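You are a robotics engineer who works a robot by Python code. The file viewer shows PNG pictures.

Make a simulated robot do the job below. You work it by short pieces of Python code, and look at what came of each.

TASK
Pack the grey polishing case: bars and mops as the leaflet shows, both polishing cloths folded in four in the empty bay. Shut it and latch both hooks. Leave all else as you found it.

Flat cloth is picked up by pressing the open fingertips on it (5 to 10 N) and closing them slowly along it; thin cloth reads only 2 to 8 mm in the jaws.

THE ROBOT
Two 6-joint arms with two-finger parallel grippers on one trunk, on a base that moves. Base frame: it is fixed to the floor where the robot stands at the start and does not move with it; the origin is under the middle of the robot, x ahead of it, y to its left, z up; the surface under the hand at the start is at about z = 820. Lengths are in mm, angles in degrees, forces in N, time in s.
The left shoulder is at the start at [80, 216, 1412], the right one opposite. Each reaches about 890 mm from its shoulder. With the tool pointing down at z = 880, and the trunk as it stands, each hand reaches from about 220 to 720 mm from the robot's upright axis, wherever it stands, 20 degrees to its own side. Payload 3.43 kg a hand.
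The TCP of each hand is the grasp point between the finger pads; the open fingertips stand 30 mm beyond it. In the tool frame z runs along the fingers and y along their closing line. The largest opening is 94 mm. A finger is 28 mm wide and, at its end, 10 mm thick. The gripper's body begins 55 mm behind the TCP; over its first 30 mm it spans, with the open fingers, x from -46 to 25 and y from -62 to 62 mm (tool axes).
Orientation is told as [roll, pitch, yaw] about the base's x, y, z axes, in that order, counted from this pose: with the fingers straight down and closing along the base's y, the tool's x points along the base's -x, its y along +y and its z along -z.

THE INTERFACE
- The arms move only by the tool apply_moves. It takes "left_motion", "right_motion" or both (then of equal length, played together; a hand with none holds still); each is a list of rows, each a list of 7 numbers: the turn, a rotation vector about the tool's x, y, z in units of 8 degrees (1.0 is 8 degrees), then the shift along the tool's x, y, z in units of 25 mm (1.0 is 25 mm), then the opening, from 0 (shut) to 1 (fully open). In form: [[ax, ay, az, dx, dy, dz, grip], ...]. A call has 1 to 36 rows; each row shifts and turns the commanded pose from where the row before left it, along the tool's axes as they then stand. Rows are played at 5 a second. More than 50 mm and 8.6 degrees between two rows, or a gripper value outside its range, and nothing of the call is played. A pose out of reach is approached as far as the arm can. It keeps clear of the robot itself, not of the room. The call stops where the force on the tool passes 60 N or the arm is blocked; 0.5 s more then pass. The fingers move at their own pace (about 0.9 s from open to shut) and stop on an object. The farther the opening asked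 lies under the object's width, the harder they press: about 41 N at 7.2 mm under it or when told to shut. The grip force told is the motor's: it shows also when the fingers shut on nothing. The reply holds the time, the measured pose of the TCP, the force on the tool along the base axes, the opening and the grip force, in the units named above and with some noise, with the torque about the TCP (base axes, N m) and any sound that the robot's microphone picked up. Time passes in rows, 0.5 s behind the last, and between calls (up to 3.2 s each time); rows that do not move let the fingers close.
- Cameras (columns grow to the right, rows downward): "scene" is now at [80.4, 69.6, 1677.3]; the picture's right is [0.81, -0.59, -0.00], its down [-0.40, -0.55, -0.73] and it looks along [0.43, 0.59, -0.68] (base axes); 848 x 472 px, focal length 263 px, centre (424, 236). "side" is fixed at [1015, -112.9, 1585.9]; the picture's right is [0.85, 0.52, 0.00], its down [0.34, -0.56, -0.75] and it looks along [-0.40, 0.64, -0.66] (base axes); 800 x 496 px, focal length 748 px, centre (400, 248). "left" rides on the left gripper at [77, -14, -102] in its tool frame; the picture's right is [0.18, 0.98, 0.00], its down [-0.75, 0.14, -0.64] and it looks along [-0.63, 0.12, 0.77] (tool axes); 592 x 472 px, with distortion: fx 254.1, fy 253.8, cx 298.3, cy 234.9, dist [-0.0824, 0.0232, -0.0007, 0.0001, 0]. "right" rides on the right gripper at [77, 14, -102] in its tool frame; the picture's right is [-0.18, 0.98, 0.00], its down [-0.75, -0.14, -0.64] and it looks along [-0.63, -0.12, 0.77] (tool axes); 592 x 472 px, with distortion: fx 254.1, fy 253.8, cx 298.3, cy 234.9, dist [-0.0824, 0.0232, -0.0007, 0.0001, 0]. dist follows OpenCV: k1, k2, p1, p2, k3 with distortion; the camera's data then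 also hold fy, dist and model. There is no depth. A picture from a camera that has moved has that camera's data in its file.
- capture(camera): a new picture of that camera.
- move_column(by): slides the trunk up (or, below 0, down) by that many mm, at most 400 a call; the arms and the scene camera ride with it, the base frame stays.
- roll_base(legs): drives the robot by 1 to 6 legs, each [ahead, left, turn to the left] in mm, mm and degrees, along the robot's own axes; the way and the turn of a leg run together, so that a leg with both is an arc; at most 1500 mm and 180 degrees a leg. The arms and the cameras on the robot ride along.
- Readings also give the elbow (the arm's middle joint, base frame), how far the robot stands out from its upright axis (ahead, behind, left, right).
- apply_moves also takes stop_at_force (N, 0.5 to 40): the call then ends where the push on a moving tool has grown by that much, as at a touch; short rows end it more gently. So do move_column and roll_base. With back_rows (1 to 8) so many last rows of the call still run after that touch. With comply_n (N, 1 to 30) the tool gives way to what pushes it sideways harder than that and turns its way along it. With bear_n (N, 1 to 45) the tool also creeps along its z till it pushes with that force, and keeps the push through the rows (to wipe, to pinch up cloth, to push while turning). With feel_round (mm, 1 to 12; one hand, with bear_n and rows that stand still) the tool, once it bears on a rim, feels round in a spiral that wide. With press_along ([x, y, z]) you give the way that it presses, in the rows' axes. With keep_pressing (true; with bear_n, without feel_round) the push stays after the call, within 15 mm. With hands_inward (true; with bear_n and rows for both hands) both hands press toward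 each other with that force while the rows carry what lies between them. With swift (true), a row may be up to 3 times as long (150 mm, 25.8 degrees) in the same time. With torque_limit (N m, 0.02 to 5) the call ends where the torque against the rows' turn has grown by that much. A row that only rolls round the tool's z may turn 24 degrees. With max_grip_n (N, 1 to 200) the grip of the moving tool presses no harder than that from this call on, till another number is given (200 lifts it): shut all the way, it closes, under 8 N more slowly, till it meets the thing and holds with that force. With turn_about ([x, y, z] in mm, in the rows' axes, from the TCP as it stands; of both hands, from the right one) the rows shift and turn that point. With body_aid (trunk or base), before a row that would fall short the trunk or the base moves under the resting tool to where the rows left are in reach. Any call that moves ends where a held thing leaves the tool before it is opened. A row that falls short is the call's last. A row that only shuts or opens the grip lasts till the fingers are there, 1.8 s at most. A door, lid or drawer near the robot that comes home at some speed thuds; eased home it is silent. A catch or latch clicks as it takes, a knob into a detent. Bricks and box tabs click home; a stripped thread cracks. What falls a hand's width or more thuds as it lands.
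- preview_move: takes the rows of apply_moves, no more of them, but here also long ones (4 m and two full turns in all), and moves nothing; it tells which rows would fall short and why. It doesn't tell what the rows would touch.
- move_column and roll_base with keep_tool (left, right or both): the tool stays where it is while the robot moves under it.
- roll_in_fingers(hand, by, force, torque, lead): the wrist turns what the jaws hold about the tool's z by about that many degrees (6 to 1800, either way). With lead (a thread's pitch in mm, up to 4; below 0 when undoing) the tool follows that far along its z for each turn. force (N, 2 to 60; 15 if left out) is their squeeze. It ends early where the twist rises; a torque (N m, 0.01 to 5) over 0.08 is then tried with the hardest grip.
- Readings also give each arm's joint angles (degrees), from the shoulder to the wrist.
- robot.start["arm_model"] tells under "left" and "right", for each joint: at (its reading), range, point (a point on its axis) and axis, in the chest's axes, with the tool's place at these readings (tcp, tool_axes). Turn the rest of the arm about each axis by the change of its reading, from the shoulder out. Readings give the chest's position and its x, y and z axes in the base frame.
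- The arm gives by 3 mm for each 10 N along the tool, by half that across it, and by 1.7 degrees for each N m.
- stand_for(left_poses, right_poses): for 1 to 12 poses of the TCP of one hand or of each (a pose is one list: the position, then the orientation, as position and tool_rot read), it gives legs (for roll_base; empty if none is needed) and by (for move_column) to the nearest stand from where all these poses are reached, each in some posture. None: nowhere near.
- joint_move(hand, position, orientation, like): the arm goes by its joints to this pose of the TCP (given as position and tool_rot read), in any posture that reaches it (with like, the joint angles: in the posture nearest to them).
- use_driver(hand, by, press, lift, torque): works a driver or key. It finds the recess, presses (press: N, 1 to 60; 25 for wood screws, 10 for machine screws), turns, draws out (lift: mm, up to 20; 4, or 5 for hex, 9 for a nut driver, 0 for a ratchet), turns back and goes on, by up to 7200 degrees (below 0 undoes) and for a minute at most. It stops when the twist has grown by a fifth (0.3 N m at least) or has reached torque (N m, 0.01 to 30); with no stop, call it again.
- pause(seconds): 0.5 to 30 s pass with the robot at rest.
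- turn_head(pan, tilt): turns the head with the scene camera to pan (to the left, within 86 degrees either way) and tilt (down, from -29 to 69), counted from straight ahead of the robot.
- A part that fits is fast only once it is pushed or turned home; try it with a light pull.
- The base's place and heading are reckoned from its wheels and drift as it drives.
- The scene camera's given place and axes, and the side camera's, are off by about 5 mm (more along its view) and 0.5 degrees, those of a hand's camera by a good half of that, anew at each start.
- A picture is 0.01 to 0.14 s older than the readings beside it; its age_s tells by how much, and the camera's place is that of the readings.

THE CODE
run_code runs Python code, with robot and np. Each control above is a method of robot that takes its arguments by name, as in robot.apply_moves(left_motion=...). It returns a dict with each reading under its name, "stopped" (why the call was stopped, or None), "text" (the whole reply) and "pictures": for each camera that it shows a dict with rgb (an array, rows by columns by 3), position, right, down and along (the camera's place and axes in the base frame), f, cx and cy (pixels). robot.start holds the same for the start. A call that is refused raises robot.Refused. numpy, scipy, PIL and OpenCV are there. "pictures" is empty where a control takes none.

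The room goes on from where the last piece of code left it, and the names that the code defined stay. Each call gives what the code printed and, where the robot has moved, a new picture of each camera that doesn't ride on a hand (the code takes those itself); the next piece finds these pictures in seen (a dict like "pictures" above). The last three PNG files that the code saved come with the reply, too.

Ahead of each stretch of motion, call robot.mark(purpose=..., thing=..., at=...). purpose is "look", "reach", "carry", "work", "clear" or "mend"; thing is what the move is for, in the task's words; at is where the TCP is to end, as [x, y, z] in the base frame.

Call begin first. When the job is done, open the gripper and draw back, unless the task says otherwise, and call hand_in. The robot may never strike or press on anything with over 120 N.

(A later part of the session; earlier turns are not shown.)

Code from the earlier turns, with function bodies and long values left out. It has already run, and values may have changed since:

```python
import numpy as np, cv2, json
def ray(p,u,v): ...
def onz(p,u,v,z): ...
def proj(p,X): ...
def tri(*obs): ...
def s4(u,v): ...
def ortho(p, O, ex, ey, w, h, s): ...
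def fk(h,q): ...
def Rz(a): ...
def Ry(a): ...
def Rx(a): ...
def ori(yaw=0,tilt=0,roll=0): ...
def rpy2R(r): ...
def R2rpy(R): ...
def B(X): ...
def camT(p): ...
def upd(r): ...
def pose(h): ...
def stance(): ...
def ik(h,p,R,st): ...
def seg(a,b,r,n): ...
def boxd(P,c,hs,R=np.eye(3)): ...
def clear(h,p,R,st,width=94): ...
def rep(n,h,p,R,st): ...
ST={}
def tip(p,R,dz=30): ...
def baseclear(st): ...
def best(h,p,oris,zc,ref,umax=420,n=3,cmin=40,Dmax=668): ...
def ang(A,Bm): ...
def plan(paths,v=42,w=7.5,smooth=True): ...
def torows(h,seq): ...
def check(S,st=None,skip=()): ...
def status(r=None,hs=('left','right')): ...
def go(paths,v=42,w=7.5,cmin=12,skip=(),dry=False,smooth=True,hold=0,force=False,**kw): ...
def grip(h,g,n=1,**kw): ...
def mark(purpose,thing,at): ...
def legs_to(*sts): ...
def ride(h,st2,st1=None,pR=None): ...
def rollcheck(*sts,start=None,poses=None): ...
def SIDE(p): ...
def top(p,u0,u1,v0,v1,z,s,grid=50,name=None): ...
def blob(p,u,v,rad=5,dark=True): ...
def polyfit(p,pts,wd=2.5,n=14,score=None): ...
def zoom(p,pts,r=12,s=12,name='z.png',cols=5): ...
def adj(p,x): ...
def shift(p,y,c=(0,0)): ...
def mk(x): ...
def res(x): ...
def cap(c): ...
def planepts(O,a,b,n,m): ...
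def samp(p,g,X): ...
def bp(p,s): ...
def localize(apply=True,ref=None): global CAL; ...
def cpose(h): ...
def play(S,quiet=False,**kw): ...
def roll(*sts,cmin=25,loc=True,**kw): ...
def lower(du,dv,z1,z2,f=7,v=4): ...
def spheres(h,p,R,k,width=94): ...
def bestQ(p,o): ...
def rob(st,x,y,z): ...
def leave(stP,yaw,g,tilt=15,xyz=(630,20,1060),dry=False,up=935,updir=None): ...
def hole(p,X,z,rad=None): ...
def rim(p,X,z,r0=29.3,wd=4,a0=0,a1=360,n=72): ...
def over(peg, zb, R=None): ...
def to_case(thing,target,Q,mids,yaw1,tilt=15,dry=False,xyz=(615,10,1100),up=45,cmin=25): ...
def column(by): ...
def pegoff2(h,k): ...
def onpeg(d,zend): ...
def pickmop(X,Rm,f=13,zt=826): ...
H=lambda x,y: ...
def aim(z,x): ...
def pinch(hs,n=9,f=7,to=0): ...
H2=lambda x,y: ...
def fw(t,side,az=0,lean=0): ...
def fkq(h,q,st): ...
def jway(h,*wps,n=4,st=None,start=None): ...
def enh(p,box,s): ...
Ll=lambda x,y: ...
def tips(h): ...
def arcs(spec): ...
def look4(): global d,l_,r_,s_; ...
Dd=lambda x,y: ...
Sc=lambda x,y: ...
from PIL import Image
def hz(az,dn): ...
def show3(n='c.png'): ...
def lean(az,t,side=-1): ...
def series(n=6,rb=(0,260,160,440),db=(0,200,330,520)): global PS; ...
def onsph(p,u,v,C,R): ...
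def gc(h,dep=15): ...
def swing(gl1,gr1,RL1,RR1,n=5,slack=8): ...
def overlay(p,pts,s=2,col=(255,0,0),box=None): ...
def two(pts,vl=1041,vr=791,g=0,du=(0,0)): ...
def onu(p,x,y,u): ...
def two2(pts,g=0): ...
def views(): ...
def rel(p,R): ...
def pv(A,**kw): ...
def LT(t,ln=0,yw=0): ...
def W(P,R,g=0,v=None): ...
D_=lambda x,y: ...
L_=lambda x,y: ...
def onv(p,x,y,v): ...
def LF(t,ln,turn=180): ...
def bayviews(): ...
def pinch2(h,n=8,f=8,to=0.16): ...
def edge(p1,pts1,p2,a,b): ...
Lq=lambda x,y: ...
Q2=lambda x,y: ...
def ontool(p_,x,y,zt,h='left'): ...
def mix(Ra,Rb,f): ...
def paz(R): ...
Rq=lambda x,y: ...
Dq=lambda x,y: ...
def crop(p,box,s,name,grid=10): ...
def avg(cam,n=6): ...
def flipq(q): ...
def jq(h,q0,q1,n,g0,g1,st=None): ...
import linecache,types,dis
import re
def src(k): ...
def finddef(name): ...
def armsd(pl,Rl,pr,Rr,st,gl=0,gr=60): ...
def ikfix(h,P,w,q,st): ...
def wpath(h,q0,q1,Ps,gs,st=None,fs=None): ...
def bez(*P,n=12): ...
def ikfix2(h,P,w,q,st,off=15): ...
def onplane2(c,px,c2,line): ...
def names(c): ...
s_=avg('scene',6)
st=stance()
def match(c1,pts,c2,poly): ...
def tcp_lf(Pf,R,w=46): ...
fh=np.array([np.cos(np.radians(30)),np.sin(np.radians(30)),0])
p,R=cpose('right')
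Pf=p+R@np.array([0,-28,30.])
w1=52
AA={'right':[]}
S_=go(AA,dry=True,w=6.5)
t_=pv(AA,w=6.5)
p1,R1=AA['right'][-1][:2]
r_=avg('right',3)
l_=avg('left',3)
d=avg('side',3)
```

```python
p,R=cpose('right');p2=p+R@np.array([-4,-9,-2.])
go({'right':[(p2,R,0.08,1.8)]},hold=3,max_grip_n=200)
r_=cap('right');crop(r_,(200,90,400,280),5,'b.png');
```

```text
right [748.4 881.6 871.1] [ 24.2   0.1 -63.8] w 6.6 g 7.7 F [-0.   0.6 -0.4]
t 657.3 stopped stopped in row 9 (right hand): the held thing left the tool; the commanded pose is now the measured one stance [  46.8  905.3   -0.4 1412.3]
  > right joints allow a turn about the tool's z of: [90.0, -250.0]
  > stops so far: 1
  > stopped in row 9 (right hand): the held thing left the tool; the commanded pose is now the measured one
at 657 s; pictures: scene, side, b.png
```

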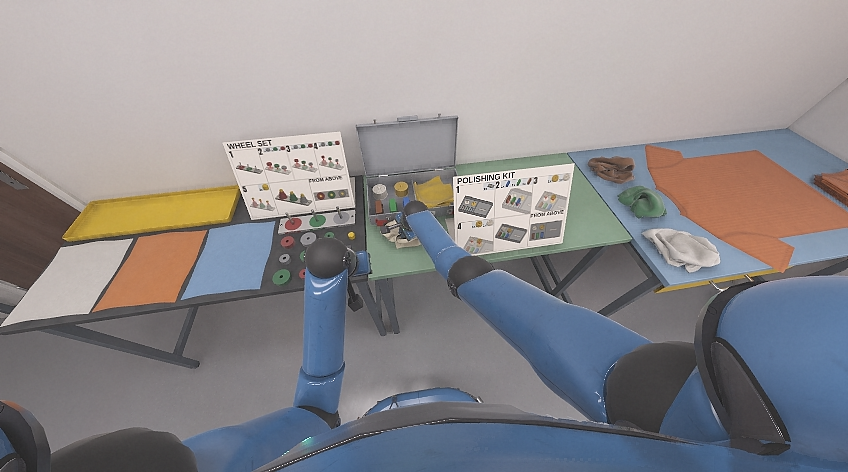

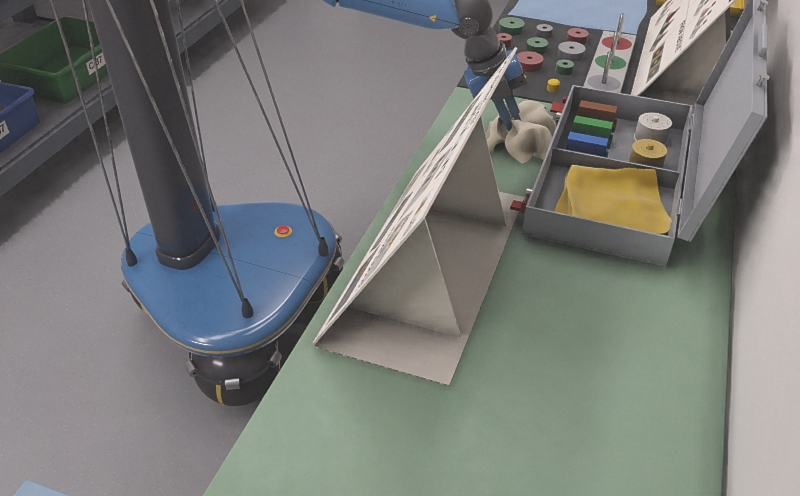

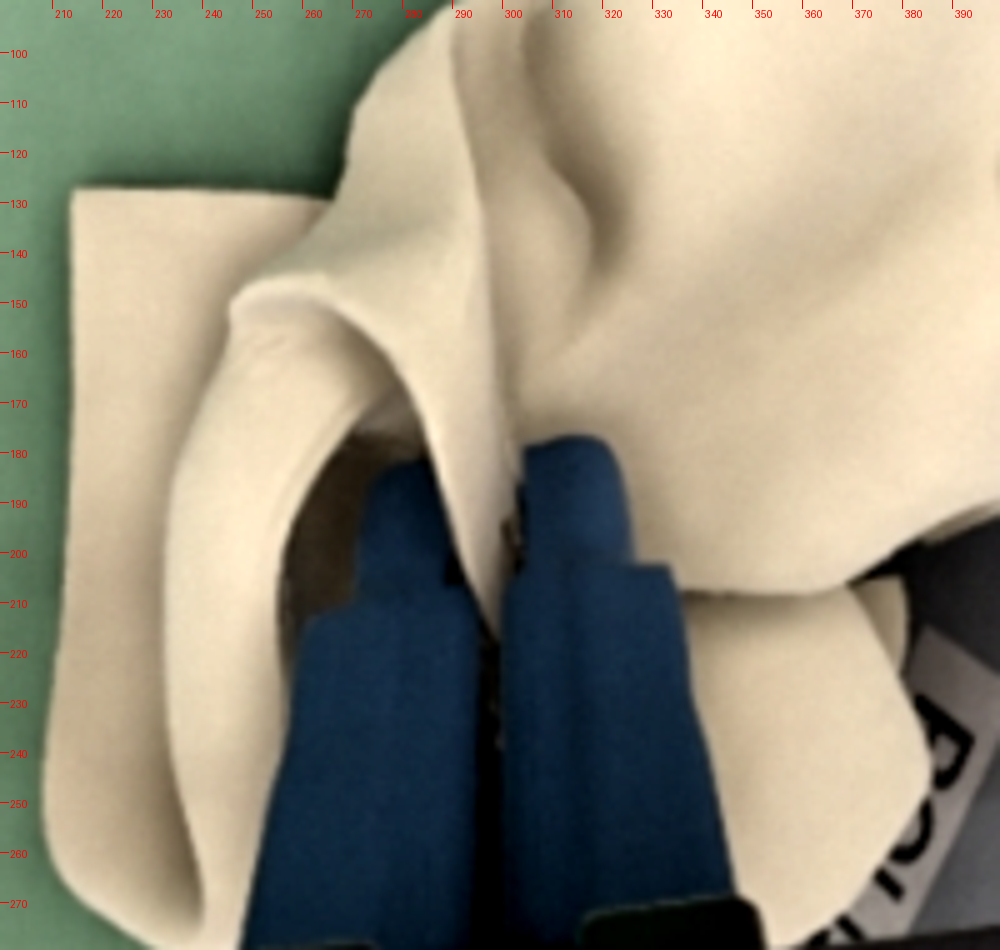

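```python
r=grip('right',0,n=3)
r_=cap('right');crop(r_,(200,90,400,280),5,'b.png');
st=stance()
for TR in[(640,900,1235),(700,900,1240)]:
  for az,dn in[(20,28),(-10,28),(40,28),(-10,45),(40,45)]:
    R=hz(az,dn);k=ik('right',tip(np.array(TR,float),R),R,st);print(TR,az,dn,k['ok'],k['q'].round(),round(k['D']))
```

```text
right [748.7 881.6 871.4] [ 24.1   0.1 -63.8] w 6.2 g 19.6 F [-0.   0.3 -0.9]
t 658.3 stopped None stance [  46.8  905.3   -0.4 1412.3]
  > right joints allow a turn about the tool's z of: [90.0, -250.0]
  > stops so far: 1
(640, 900, 1235) 20 28 False [ -24.   21.    0.  130.   -3.  -89. -178.] 356
(640, 900, 1235) -10 28 True [ -39.   26.    0.  121.  -41.  -94. -155.] 402
(640, 900, 1235) 40 28 True [-13.  22.   0. 127.  24. -90. 166.] 370
(640, 900, 1235) -10 45 True [ -35.   36.    0.  116.  -32. -112. -159.] 425
(640, 900, 1235) 40 45 True [ -15.   34.    0.  121.   19. -111.  169.] 402
(700, 900, 1240) 20 28 False [ -21.   27.    0.  119.   -0.  -84. -180.] 410
(700, 900, 1240) -10 28 True [ -34.   31.    0.  111.  -38.  -89. -155.] 450
(700, 900, 1240) 40 28 True [-11.  29.   0. 115.  26. -86. 163.] 428
(700, 900, 1240) -10 45 True [ -31.   41.    0.  105.  -28. -106. -158.] 476
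(700, 900, 1240) 40 45 True [ -13.   40.    0.  108.   19. -105.  166.] 460
at 658 s; pictures: scene, side, b.png
```

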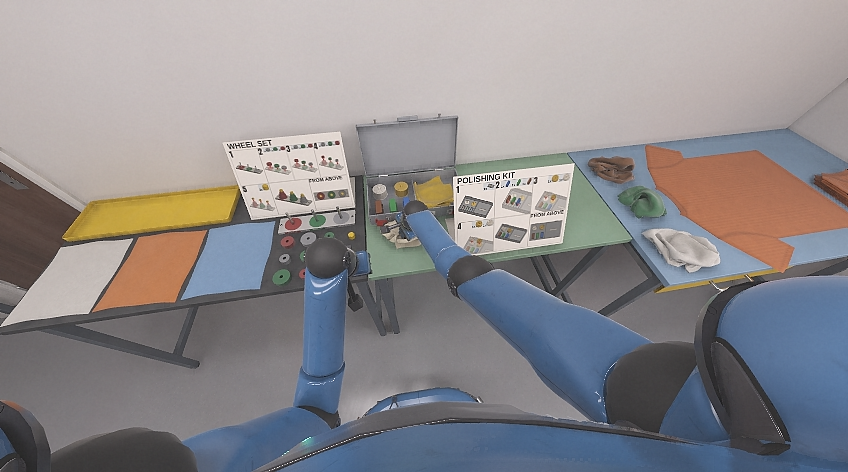

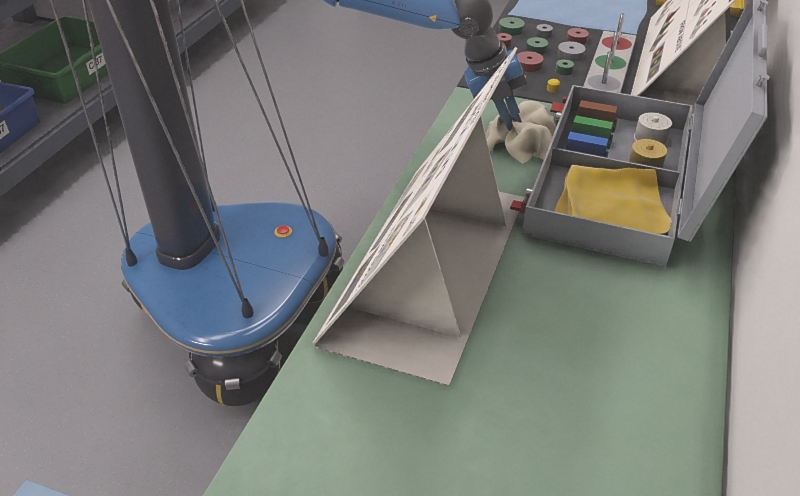

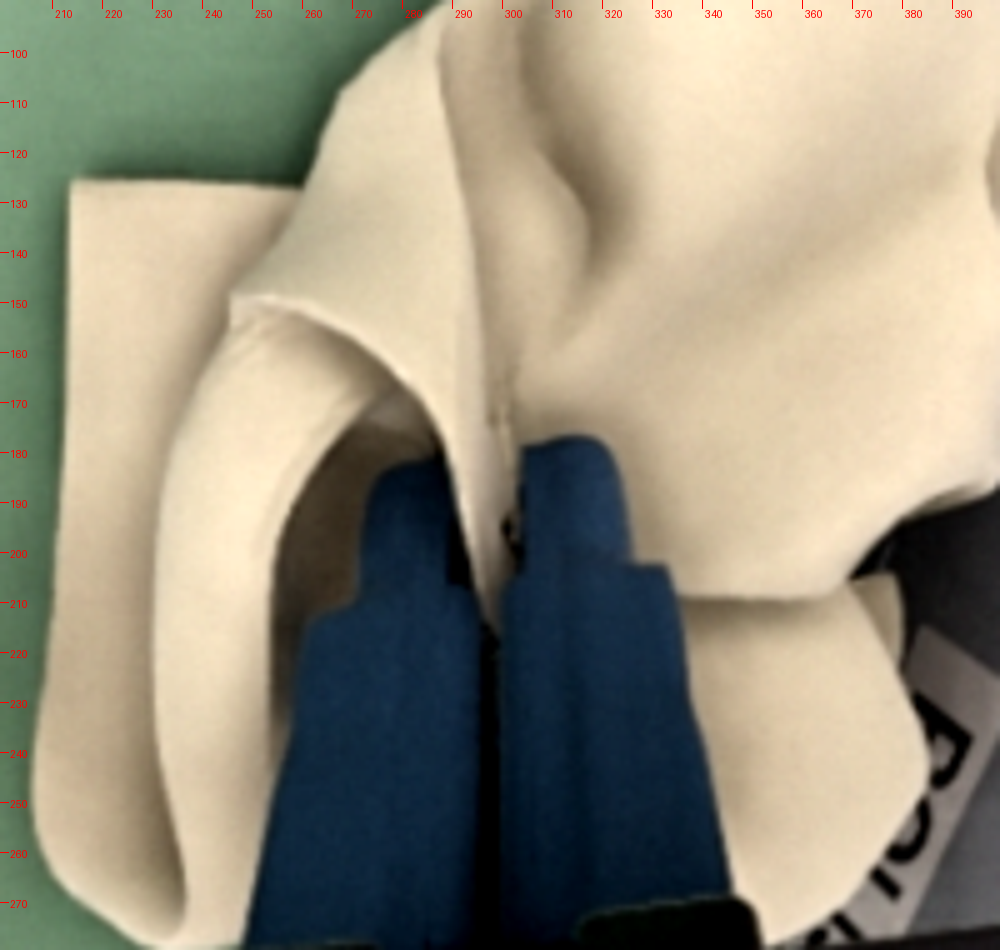

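```python
r=upd(robot.pause(seconds=0.5));print(ST['right_gripper_width'],ST['right_grasp_force'])
print(r['text'])
```

```text
6.2 19.7
clock: 658.9
left_position: [260.6, 1102.6, 1062.5]
left_tool_rot: [-5.6, -21.9, 18.0]
left_wrist_force: [-0.5, 0.4, 0.9]
left_mean force: [-0.4, 0.22, 1.02]
left_ft_torque: [-0.12, 0.27, -0.09]
left_gripper_width: 0.0
left_grasp_force: 31.7
left_joint angles: [-16.0, 3.5, 0.0, 131.7, -1.7, -112.6, 16.9]
left_elbow: [-68.0, 1102.0, 1053.0]
right_position: [535.0, 1038.8, 871.4]
right_tool_rot: [24.1, 0.1, -48.3]
right_wrist_force: [-0.1, 0.4, -0.8]
right_mean force: [-0.08, 0.36, -0.79]
right_ft_torque: [0.09, 0.0, -0.08]
right_gripper_width: 6.2
right_grasp_force: 19.7
right_joint angles: [-16.2, 41.7, 0.0, 35.2, 5.4, -53.2, 77.3]
right_elbow: [215.0, 826.0, 1167.0]
trunk travel left (down, up): [-744.0, 96.0]
robot x, y, heading: [-147.5, 875.7, 15.2]
stands out: [730.0, 390.0, 370.0, 360.0]
chest position: [-147.8, 874.3, 1412.3]
chest axes: [[0.9655, 0.2606, -0.0002], [-0.2606, 0.9655, 0.0], [0.0002, 0.0001, 1.0]]
head pan, tilt: [-7.9, 54.0]
stops so far: 1
at 659 s; pictures: scene, side
```

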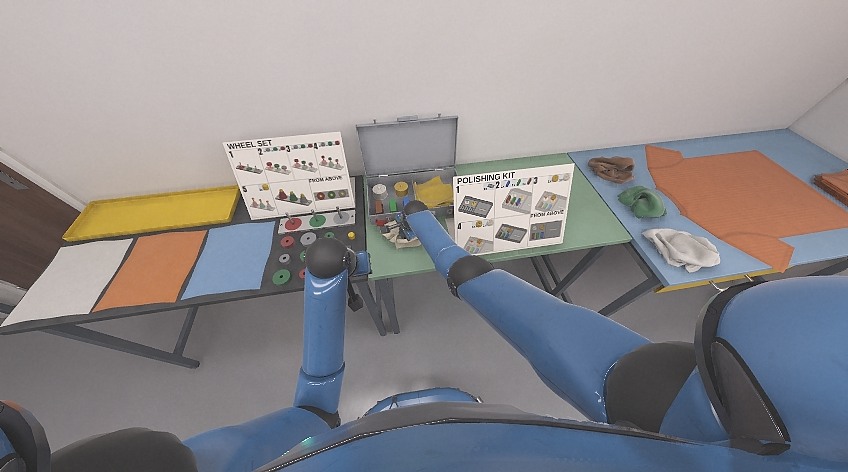

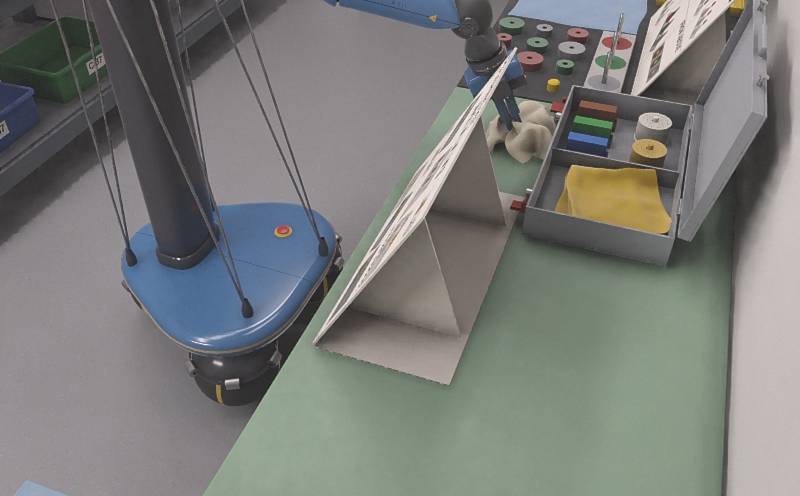

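```python
r=grip('right',0,n=4,max_grip_n=40)
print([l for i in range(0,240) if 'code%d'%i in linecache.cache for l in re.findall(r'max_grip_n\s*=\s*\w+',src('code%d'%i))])
```

```text
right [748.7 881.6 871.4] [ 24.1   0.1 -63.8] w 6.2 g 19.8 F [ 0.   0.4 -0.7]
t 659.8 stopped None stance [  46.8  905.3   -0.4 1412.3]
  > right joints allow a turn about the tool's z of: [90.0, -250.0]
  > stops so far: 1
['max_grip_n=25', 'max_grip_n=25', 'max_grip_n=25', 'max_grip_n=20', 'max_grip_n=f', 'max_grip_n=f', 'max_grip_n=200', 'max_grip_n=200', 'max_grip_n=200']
at 660 s; pictures: scene, side
```

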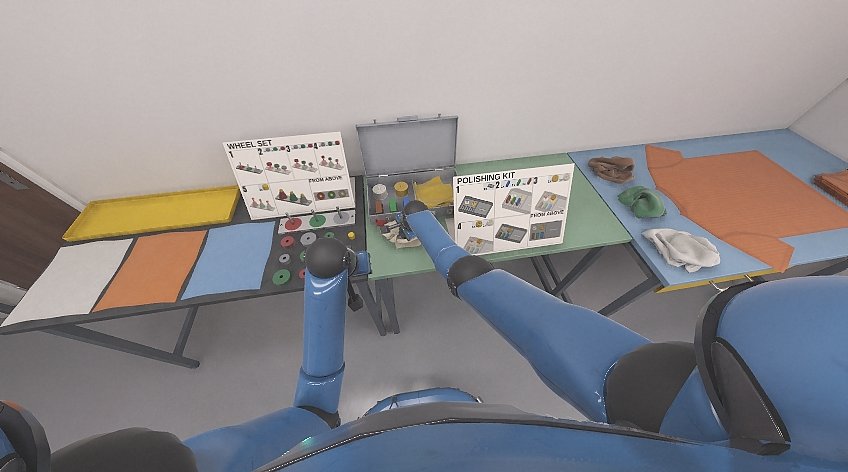

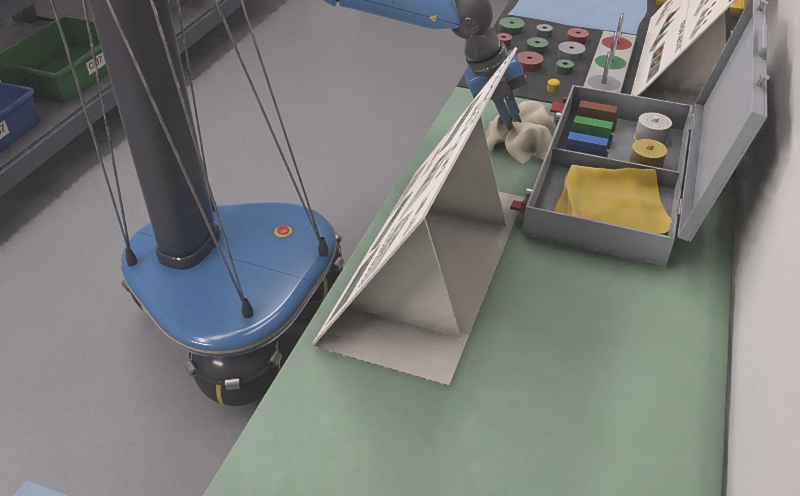

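```python
st=stance();t0=tips('right');print(t0)
RR=fw(58,1,az=12);n=10
PR=bez(t0,t0+[-15,-5,120],(715,885,1100),(690,875,1205),n=n);R0=cpose('right')[1]
AR=[W(P_,mix(R0,RR,((i+1)/n)**1.1),0) for i,P_ in enumerate(PR)]
RLw=hz(-45,12);PLw=np.array([545,1035,1010.]);print(ik('left',tip(PLw,RLw),RLw,st)['q'])
AL=jway('left',(tip(PLw,RLw),RLw,0.55),n=n)
AA={'left':AL,'right':AR}
go(AA,dry=True,v=20);t_=pv(AA,v=20);print(t_);print([(w_[0]+w_[1][:,2]*30).round().tolist() for w_ in AL])
```

```text
[759.7 887.  844. ]
[ 17.2 -14.3   0.  112.1  72.7 -64.6 104.8]
check {'left': {'rows': 23, 'clear': (315, 'leaflet', 10), 'D': 443, 'bad': []}, 'right': {'rows': 23, 'clear': (91, 'leaflet', 0), 'D': 667, 'bad': []}, 'arms': 99}
every row is in reach
[[516.0, 1007.0, 1019.0], [518.0, 1000.0, 1006.0], [519.0, 994.0, 996.0], [520.0, 989.0, 990.0], [522.0, 986.0, 988.0], [525.0, 986.0, 989.0], [529.0, 990.0, 993.0], [534.0, 999.0, 998.0], [540.0, 1014.0, 1004.0], [545.0, 1035.0, 1010.0]]
at 660 s; pictures: scene, side
```

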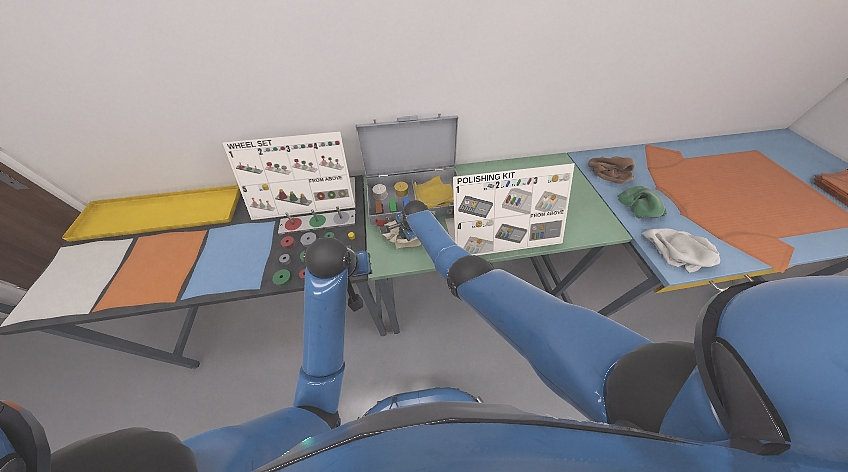

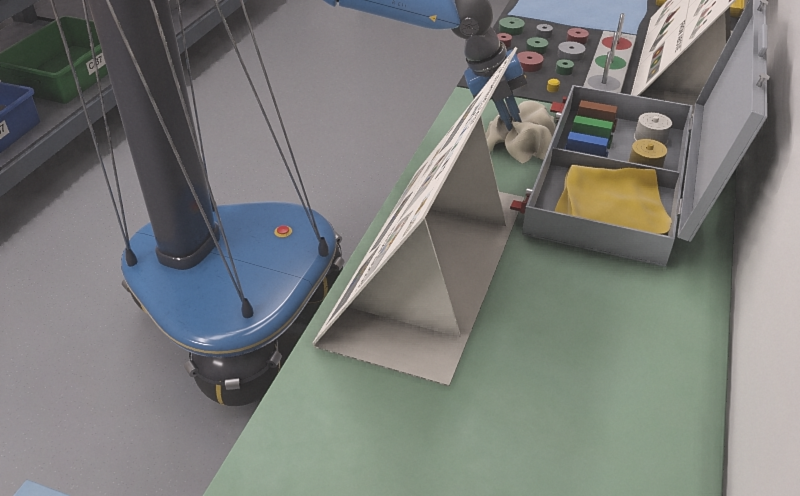

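```python
mark('mend','cream polishing cloth',AR[-1][0])
go(AA,v=20,hold=2,max_grip_n=200)
look4()
Image.fromarray(np.hstack([l_['rgb'],r_['rgb']])).resize((1776,708),Image.LANCZOS).save('c.png')
crop(s_,(360,130,460,260),8,'a.png');crop(d,(420,0,560,150),7,'b.png');
```

```text
left [ 524.4 1055.5 1015.8] [  0.3  78.2 135.2] w 50.1 g 0.0 F [-1.  -1.4  3.2]
right [ 664.8  870.3 1220.5] [ 58.    0.  -78.1] w 6.2 g 19.6 F [ 3.4 -2.6 -2.2]
t 664.9 stopped None stance [  46.8  905.3   -0.4 1412.3]
  > left joints allow a turn about the tool's z of: [270.0, -60.0]
  > right joints allow a turn about the tool's z of: [70.0, -260.0]
  > stops so far: 1
at 666 s; pictures: scene, side, c.png, a.png, b.png
```

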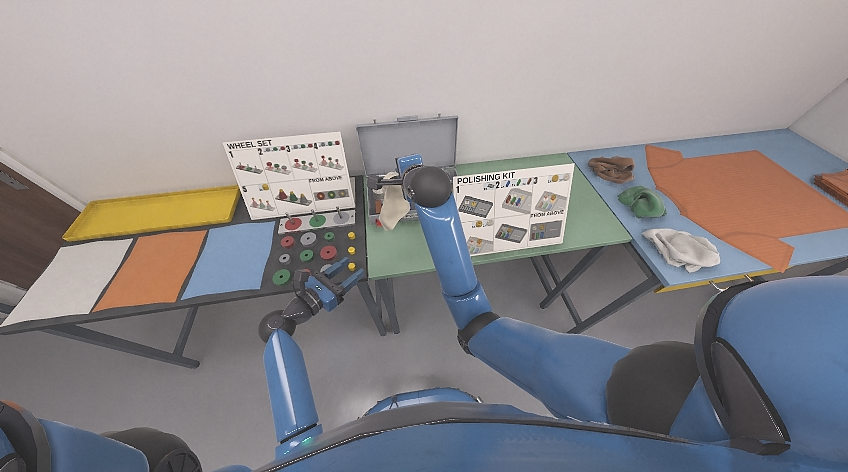

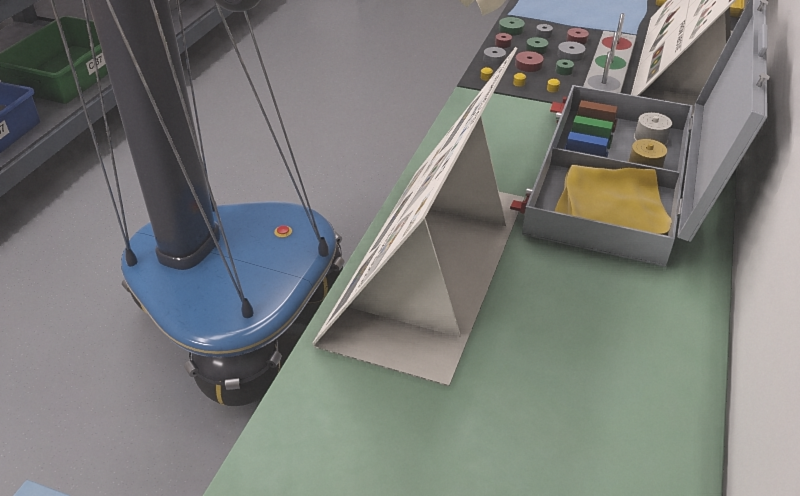

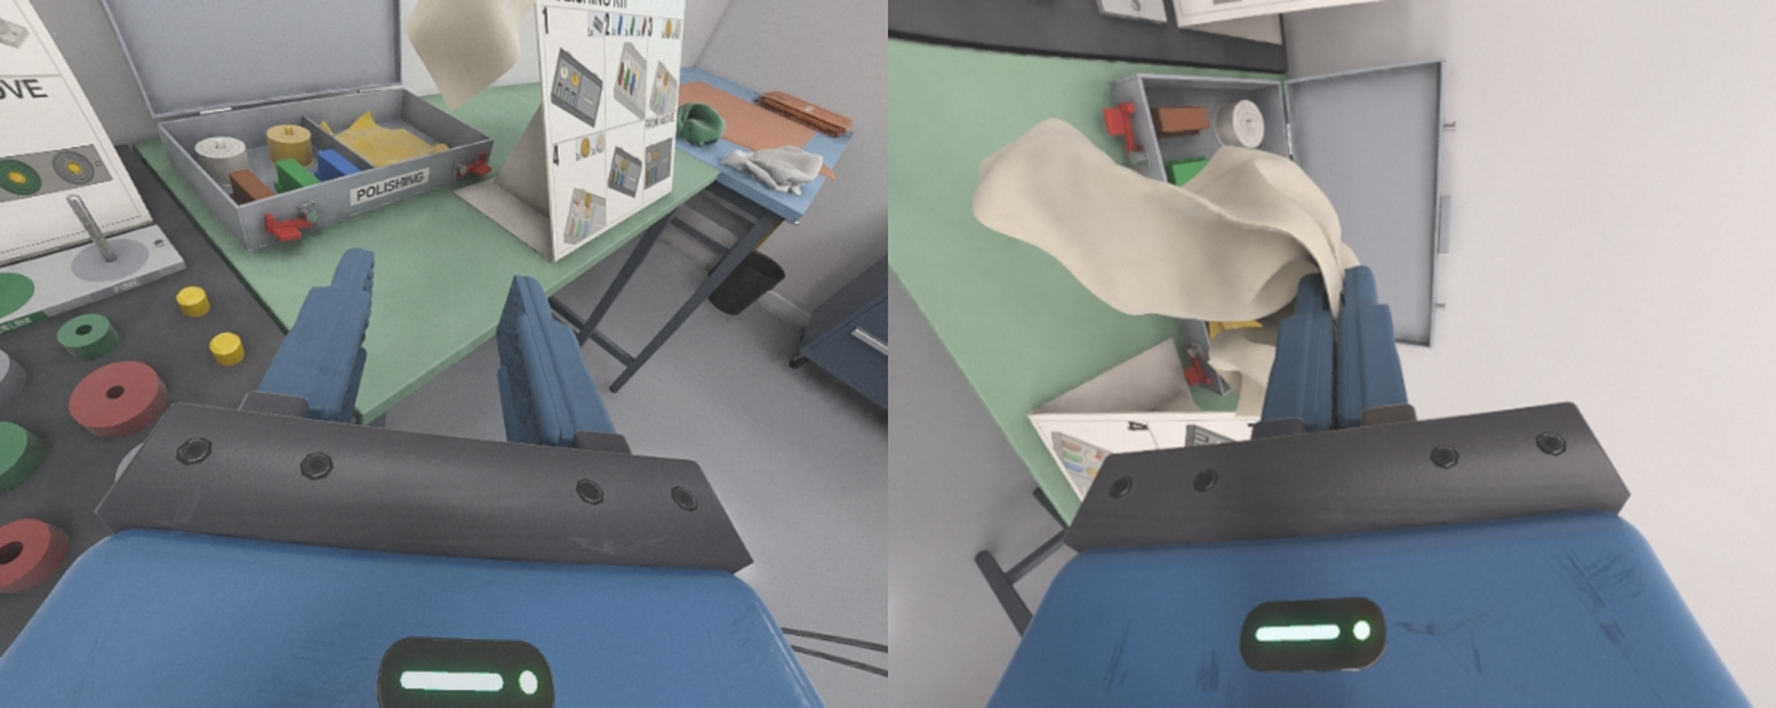

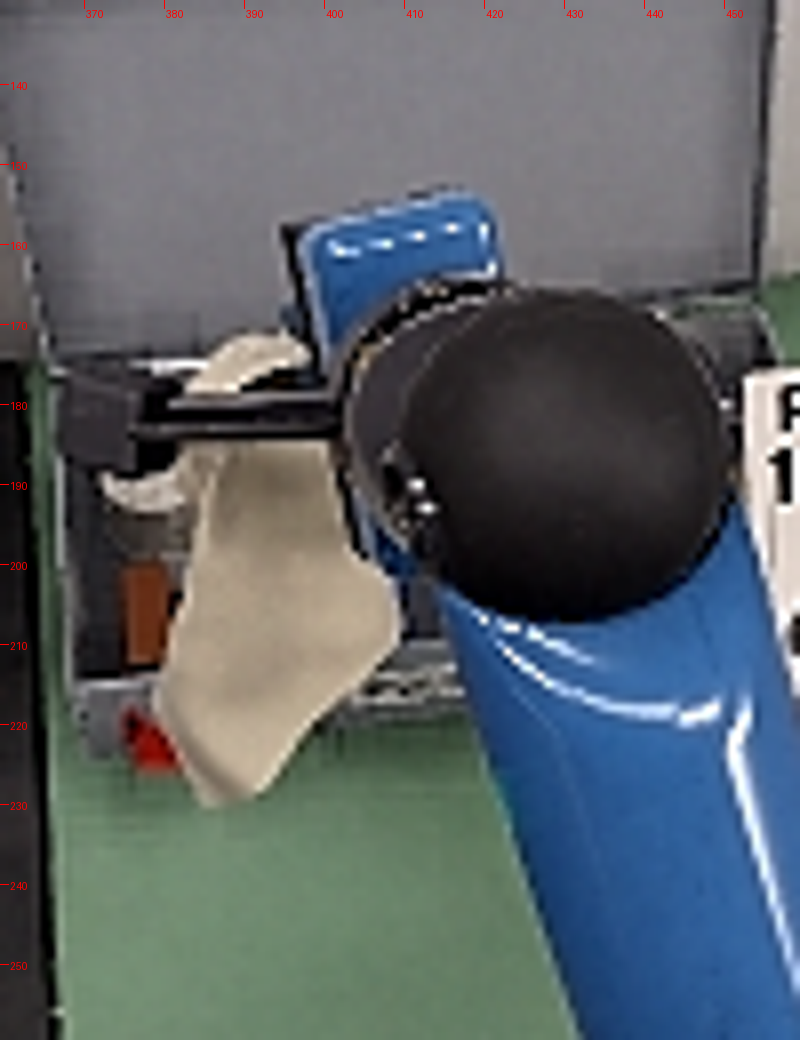

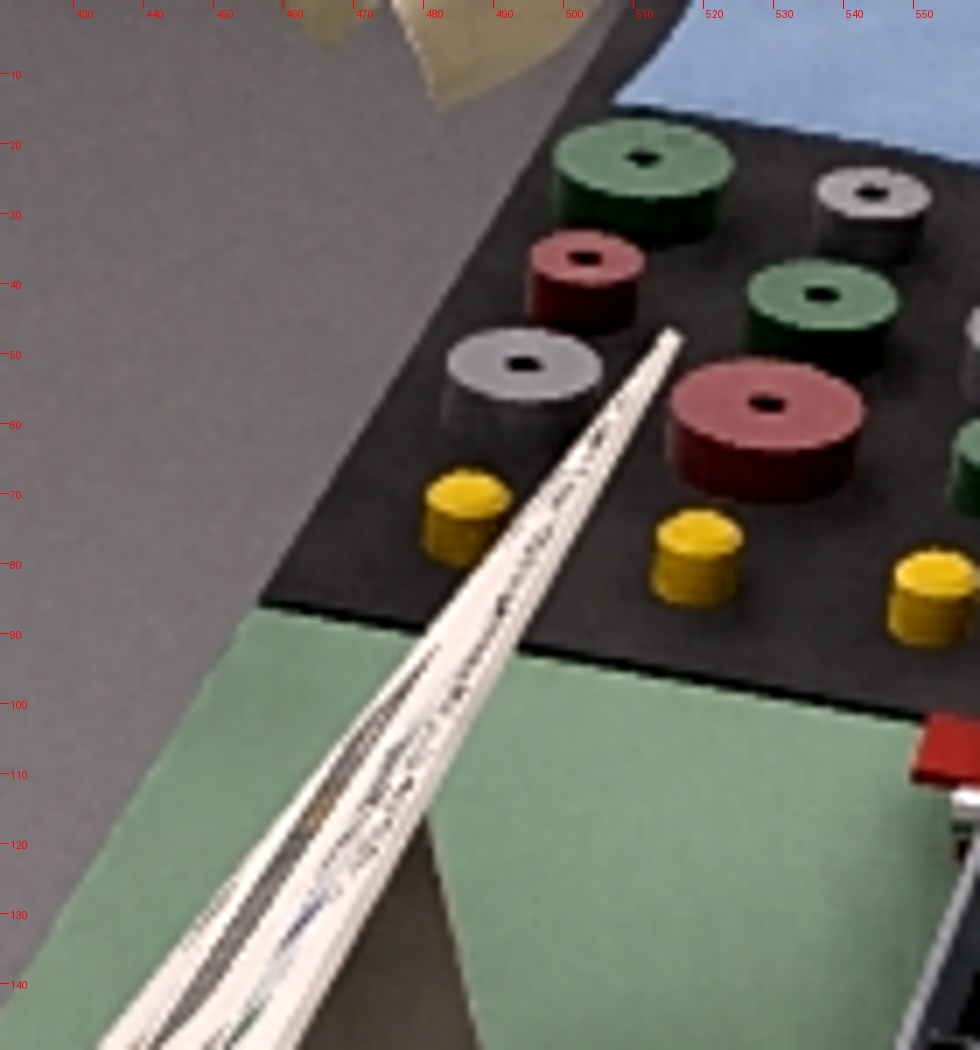

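```python
R=fw(48,1,az=12)
go({'right':[W((690,880,1080),R,0,18)]},hold=3)
l_=avg('left',2);r_=avg('right',2);d=avg('side',3);s_=avg('scene',3)
crop(l_,(220,0,420,200),5,'a.png');crop(d,(430,0,550,130),8,'b.png');crop(r_,(30,50,360,300),4,'c.png');
```

```text
right [ 668.1  875.6 1099.9] [ 48.2   0.  -78.1] w 6.2 g 19.9 F [ 2.8 -1.   0.6]
t 668.2 stopped None stance [  46.8  905.3   -0.4 1412.3]
  > right joints allow a turn about the tool's z of: [70.0, -270.0]
  > stops so far: 1
at 669 s; pictures: scene, side, a.png, b.png, c.png
```

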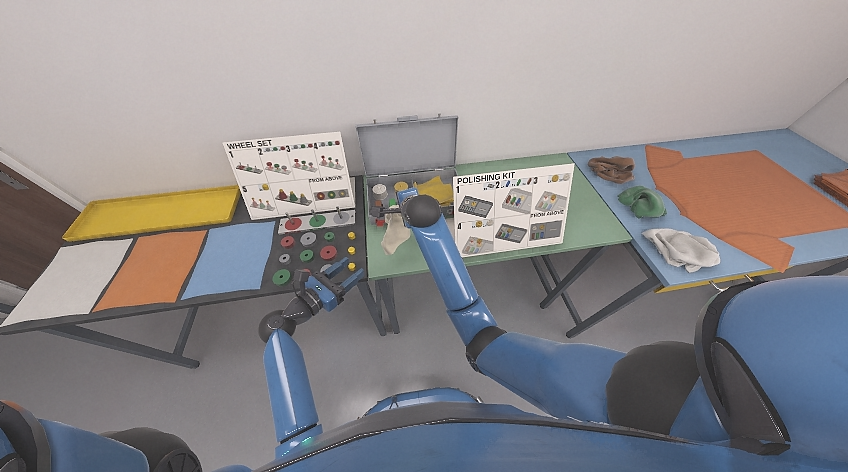

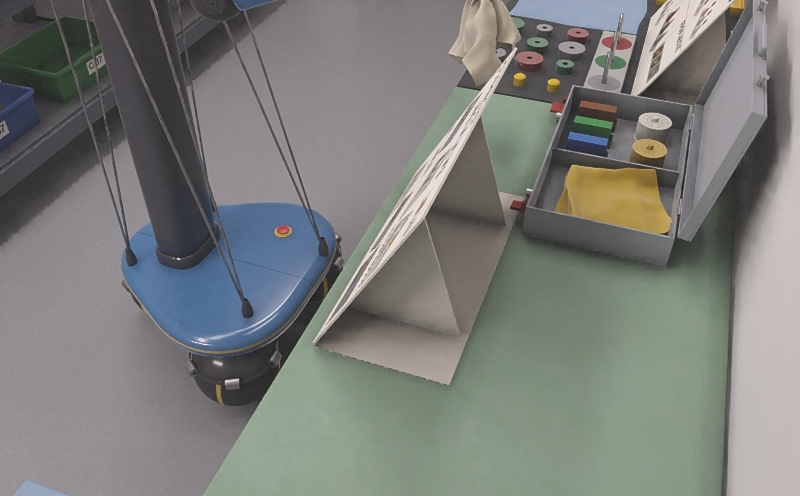

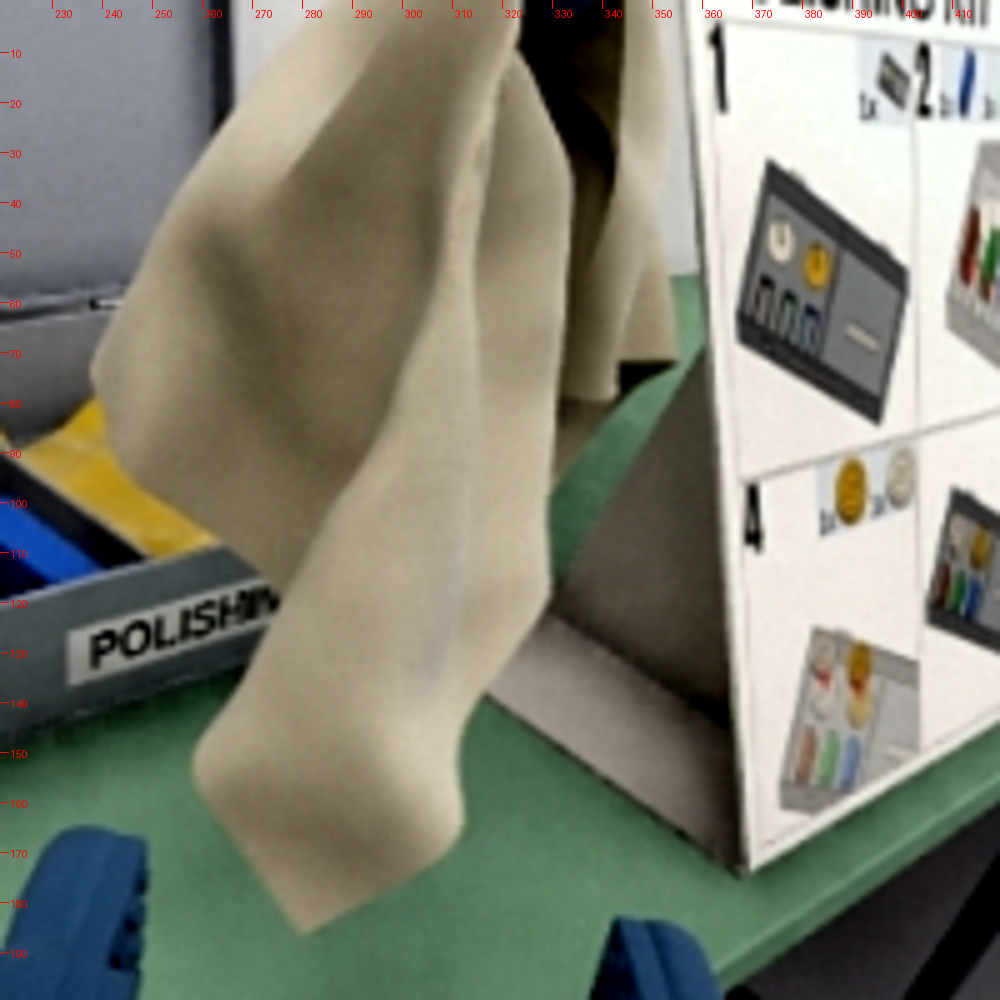

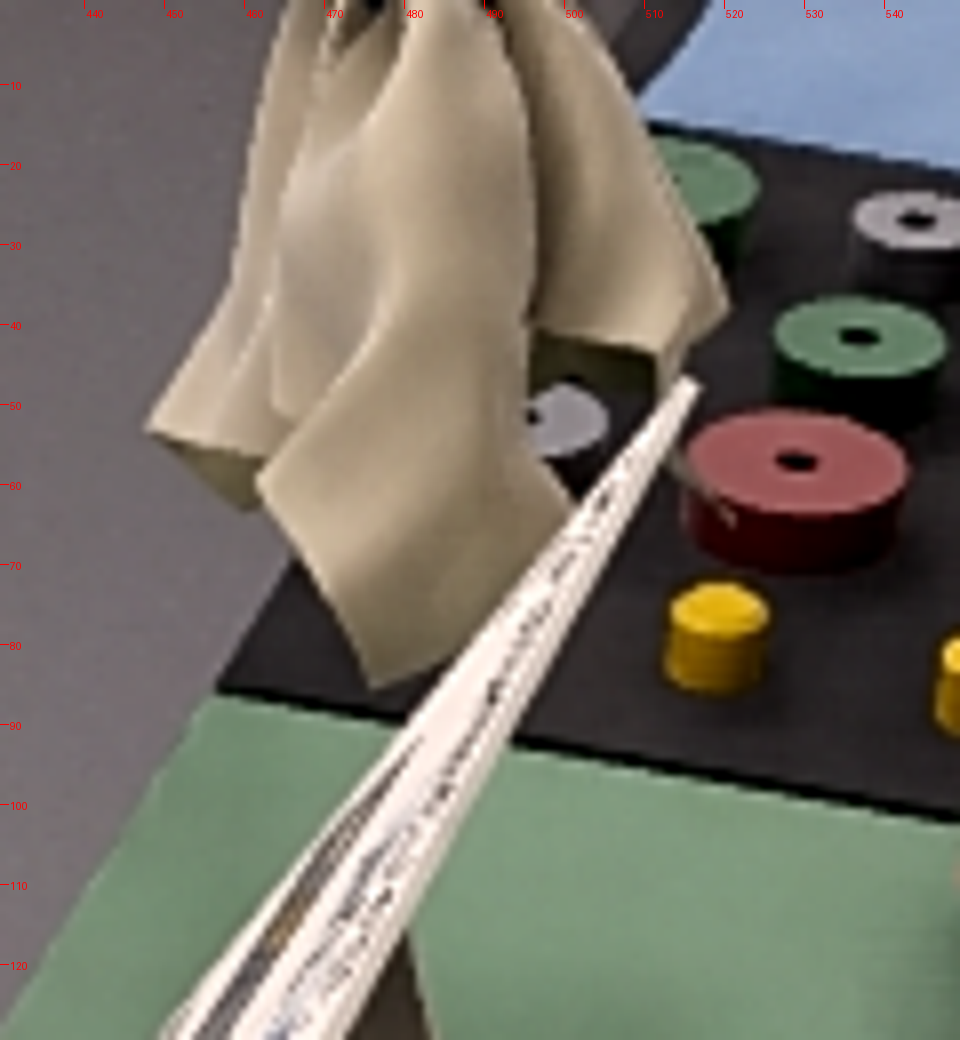

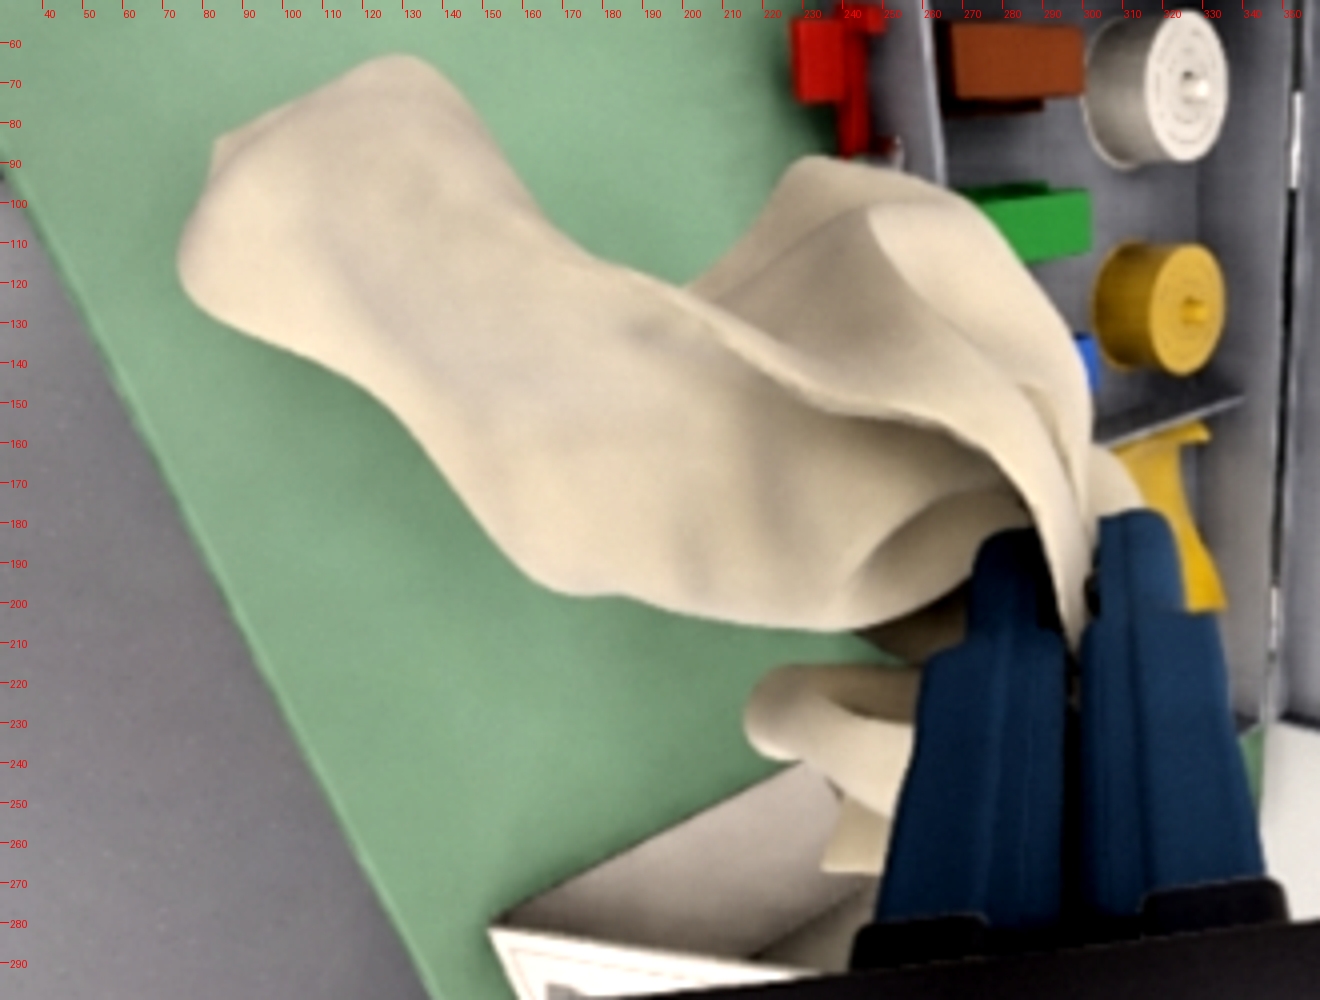

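```python
Tc=tri((l_,280.5,186),(r_,84,84),(d,460,63));print('T',Tc, tri((l_,280.5,186),(r_,84,84)))
print('left edge');El=match(l_,[(274,177),(267,166),(260,156),(258.5,151),(263,143),(270,132),(277,117),(290,95)],r_,[(84,84),(95,79),(105,73),(118,66),(128,63),(138,66),(147,78),(158,97),(172,113),(200,122),(230,147)])
print('right edge');Er=match(l_,[(290,181),(300,175),(309,169),(312.5,162),(311,150),(318,135),(329,119),(330,95)],r_,[(84,84),(81,96),(75,108),(74,118),(80,127),(100,136),(120,146),(137,165),(150,185),(168,197),(200,202)])
print('side corner2',tri((d,476.5,85.5),(r_,235,267)),tri((d,476.5,85.5),(l_,330,97)))
print(gc('right'))
```

```text
T (array([635.5, 953.7, 912.1]), [3.0112424998592675, 3.2535741746578934, 2.3448934462488387]) (array([638.3, 951.4, 905.1]), [0.8744352370874343, 0.8744352370875761])
left edge
(274, 177) [100.1  76. ] [649. 955. 914.] 0.0
(267, 166) [114.9  67.7] [658. 960. 926.] 0.2
(260, 156) [135.2  65.2] [671. 961. 932.] 0.0
(258.5, 151) [195.6 120.6] [736. 909. 882.] 0.3
(263, 143) [195.6 120.6] [725. 911. 903.] 0.2
(270, 132) [191.4 119.2] [708. 916. 931.] 0.2
(277, 117) [192.8 119.7] [696. 918. 958.] 0.2
(290, 95) [139.6  68.1] [ 646.  952. 1012.] 0.0
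right edge
(290, 181) [81.7 93. ] [632. 945. 915.] 0.1
(300, 175) [ 77.1 103.9] [625. 938. 927.] 0.0
(309, 169) [138.1 166.7] [660. 876. 887.] 0.0
(312.5, 162) [ 96.5 134.4] [628. 916. 935.] 0.0
(311, 150) [ 76.1 105.7] [619. 937. 964.] 0.2
(318, 135) [ 75.5 106.9] [615. 936. 983.] 0.1
(329, 119) [ 96.5 134.4] [618. 922. 996.] 0.1
(330, 95) [ 78.6 100.9] [ 612.  939. 1025.] 0.0
side corner2 (array([706.5, 770.3, 975. ]), [9.567788668491309, 9.567788668491382]) (array([708. , 804.8, 959.4]), [0.4245567947851342, 0.42455679478519653])
[ 679.1  877.7 1090. ]
at 669 s; pictures: none, as the robot has not moved
```

```python
st=stance();n=14
RR=fw(52,1,az=0);TRp=np.array([700,905,1195.]);Tn=TRp+Rz(-12)@np.array([-52,71,-174.])
RLw=hz(15,-30);PLw=Tn-RLw[:,2]*70+[0,0,3]
q0=ik('left',*cpose('left'),st)['q'];k=ik('left',tip(PLw,RLw),RLw,st);q1=flipq(k['q']);print(Tn,PLw,q0,q1,k['D'],ik('left',tip(Tn+RLw[:,2]*25,RLw),RLw,st)['D'])
AL=wpath('left',q0,q1,bez(tips('left'),(535,1020,990),(550,975,965),PLw,n=n),0.5)
R0=cpose('right')[1];t0=tips('right')
AR=[W(t0+(TRp-t0)*min(1,(i+1)/9),mix(R0,RR,min(1,(i+1)/9)),0) for i in range(n)]
AA={'left':AL,'right':AR}
go(AA,dry=True,v=15,w=7);t_=pv(AA,v=15,w=7);print(t_)
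```

```text
[ 663.9  985.3 1021. ] [605.3 969.6 989. ] [ 17.2 -14.3   0.  112.1  72.7 -64.6 104.8] [-35.5   8.1   0.   52.6  43.7  76.6 135.9] 642.6215389406373 639.9535126403782
check {'left': {'rows': 15, 'clear': (211, 'leaflet', 14), 'D': 643, 'bad': []}, 'right': {'rows': 15, 'clear': (174, 'leaflet', 0), 'D': 457, 'bad': []}, 'arms': 143}
every row is in reach
at 669 s; pictures: scene, side
```

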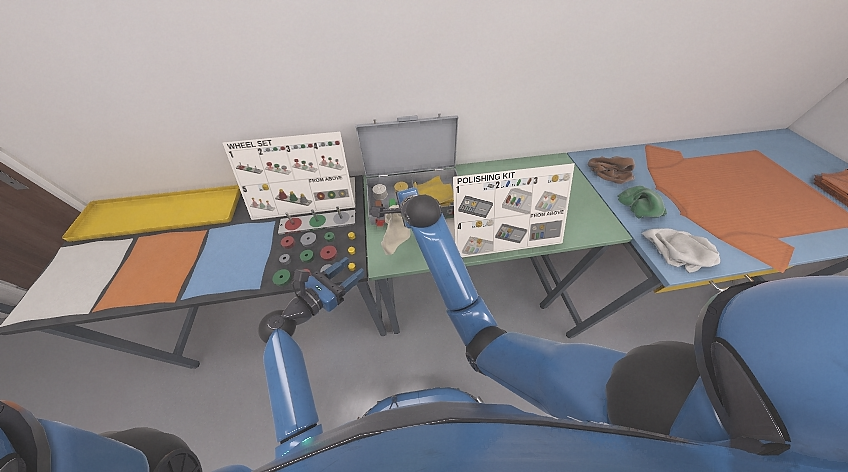

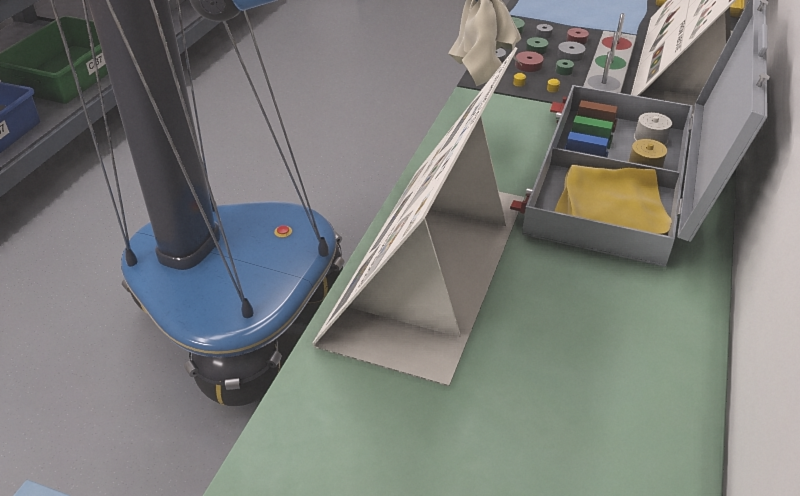

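```python
mark('mend','cream polishing cloth (first corner)',tip(Tn,RLw))
go(AA,v=15,w=7,hold=3)
print(ST['left_joint angles'])
for i in range(3): cap('left')
l_=avg('left',2);r_=avg('right',2);d=avg('side',2);s_=cap('scene')
crop(l_,(190,0,410,260),4,'a.png');crop(r_,(30,50,360,300),4,'c.png');
```

```text
left [580.4 962.4 974.3] [-179.8   60.1   15.2] w 47.1 g 0.1 F [-1.7 -1.2  3.2]
right [ 675.7  905.3 1212.9] [ 52.2   0.  -90. ] w 6.2 g 20.0 F [ 1.6 -1.9 -3. ]
t 672.6 stopped None stance [  46.9  905.1   -0.4 1412.3]
  > left joints allow a turn about the tool's z of: [300.0, -30.0]
  > right joints allow a turn about the tool's z of: [60.0, -280.0]
  > stops so far: 1
[-35.6, 8.0, 0.0, 53.0, 43.9, 76.4, 135.5]
at 673 s; pictures: scene, side, a.png, c.png
```

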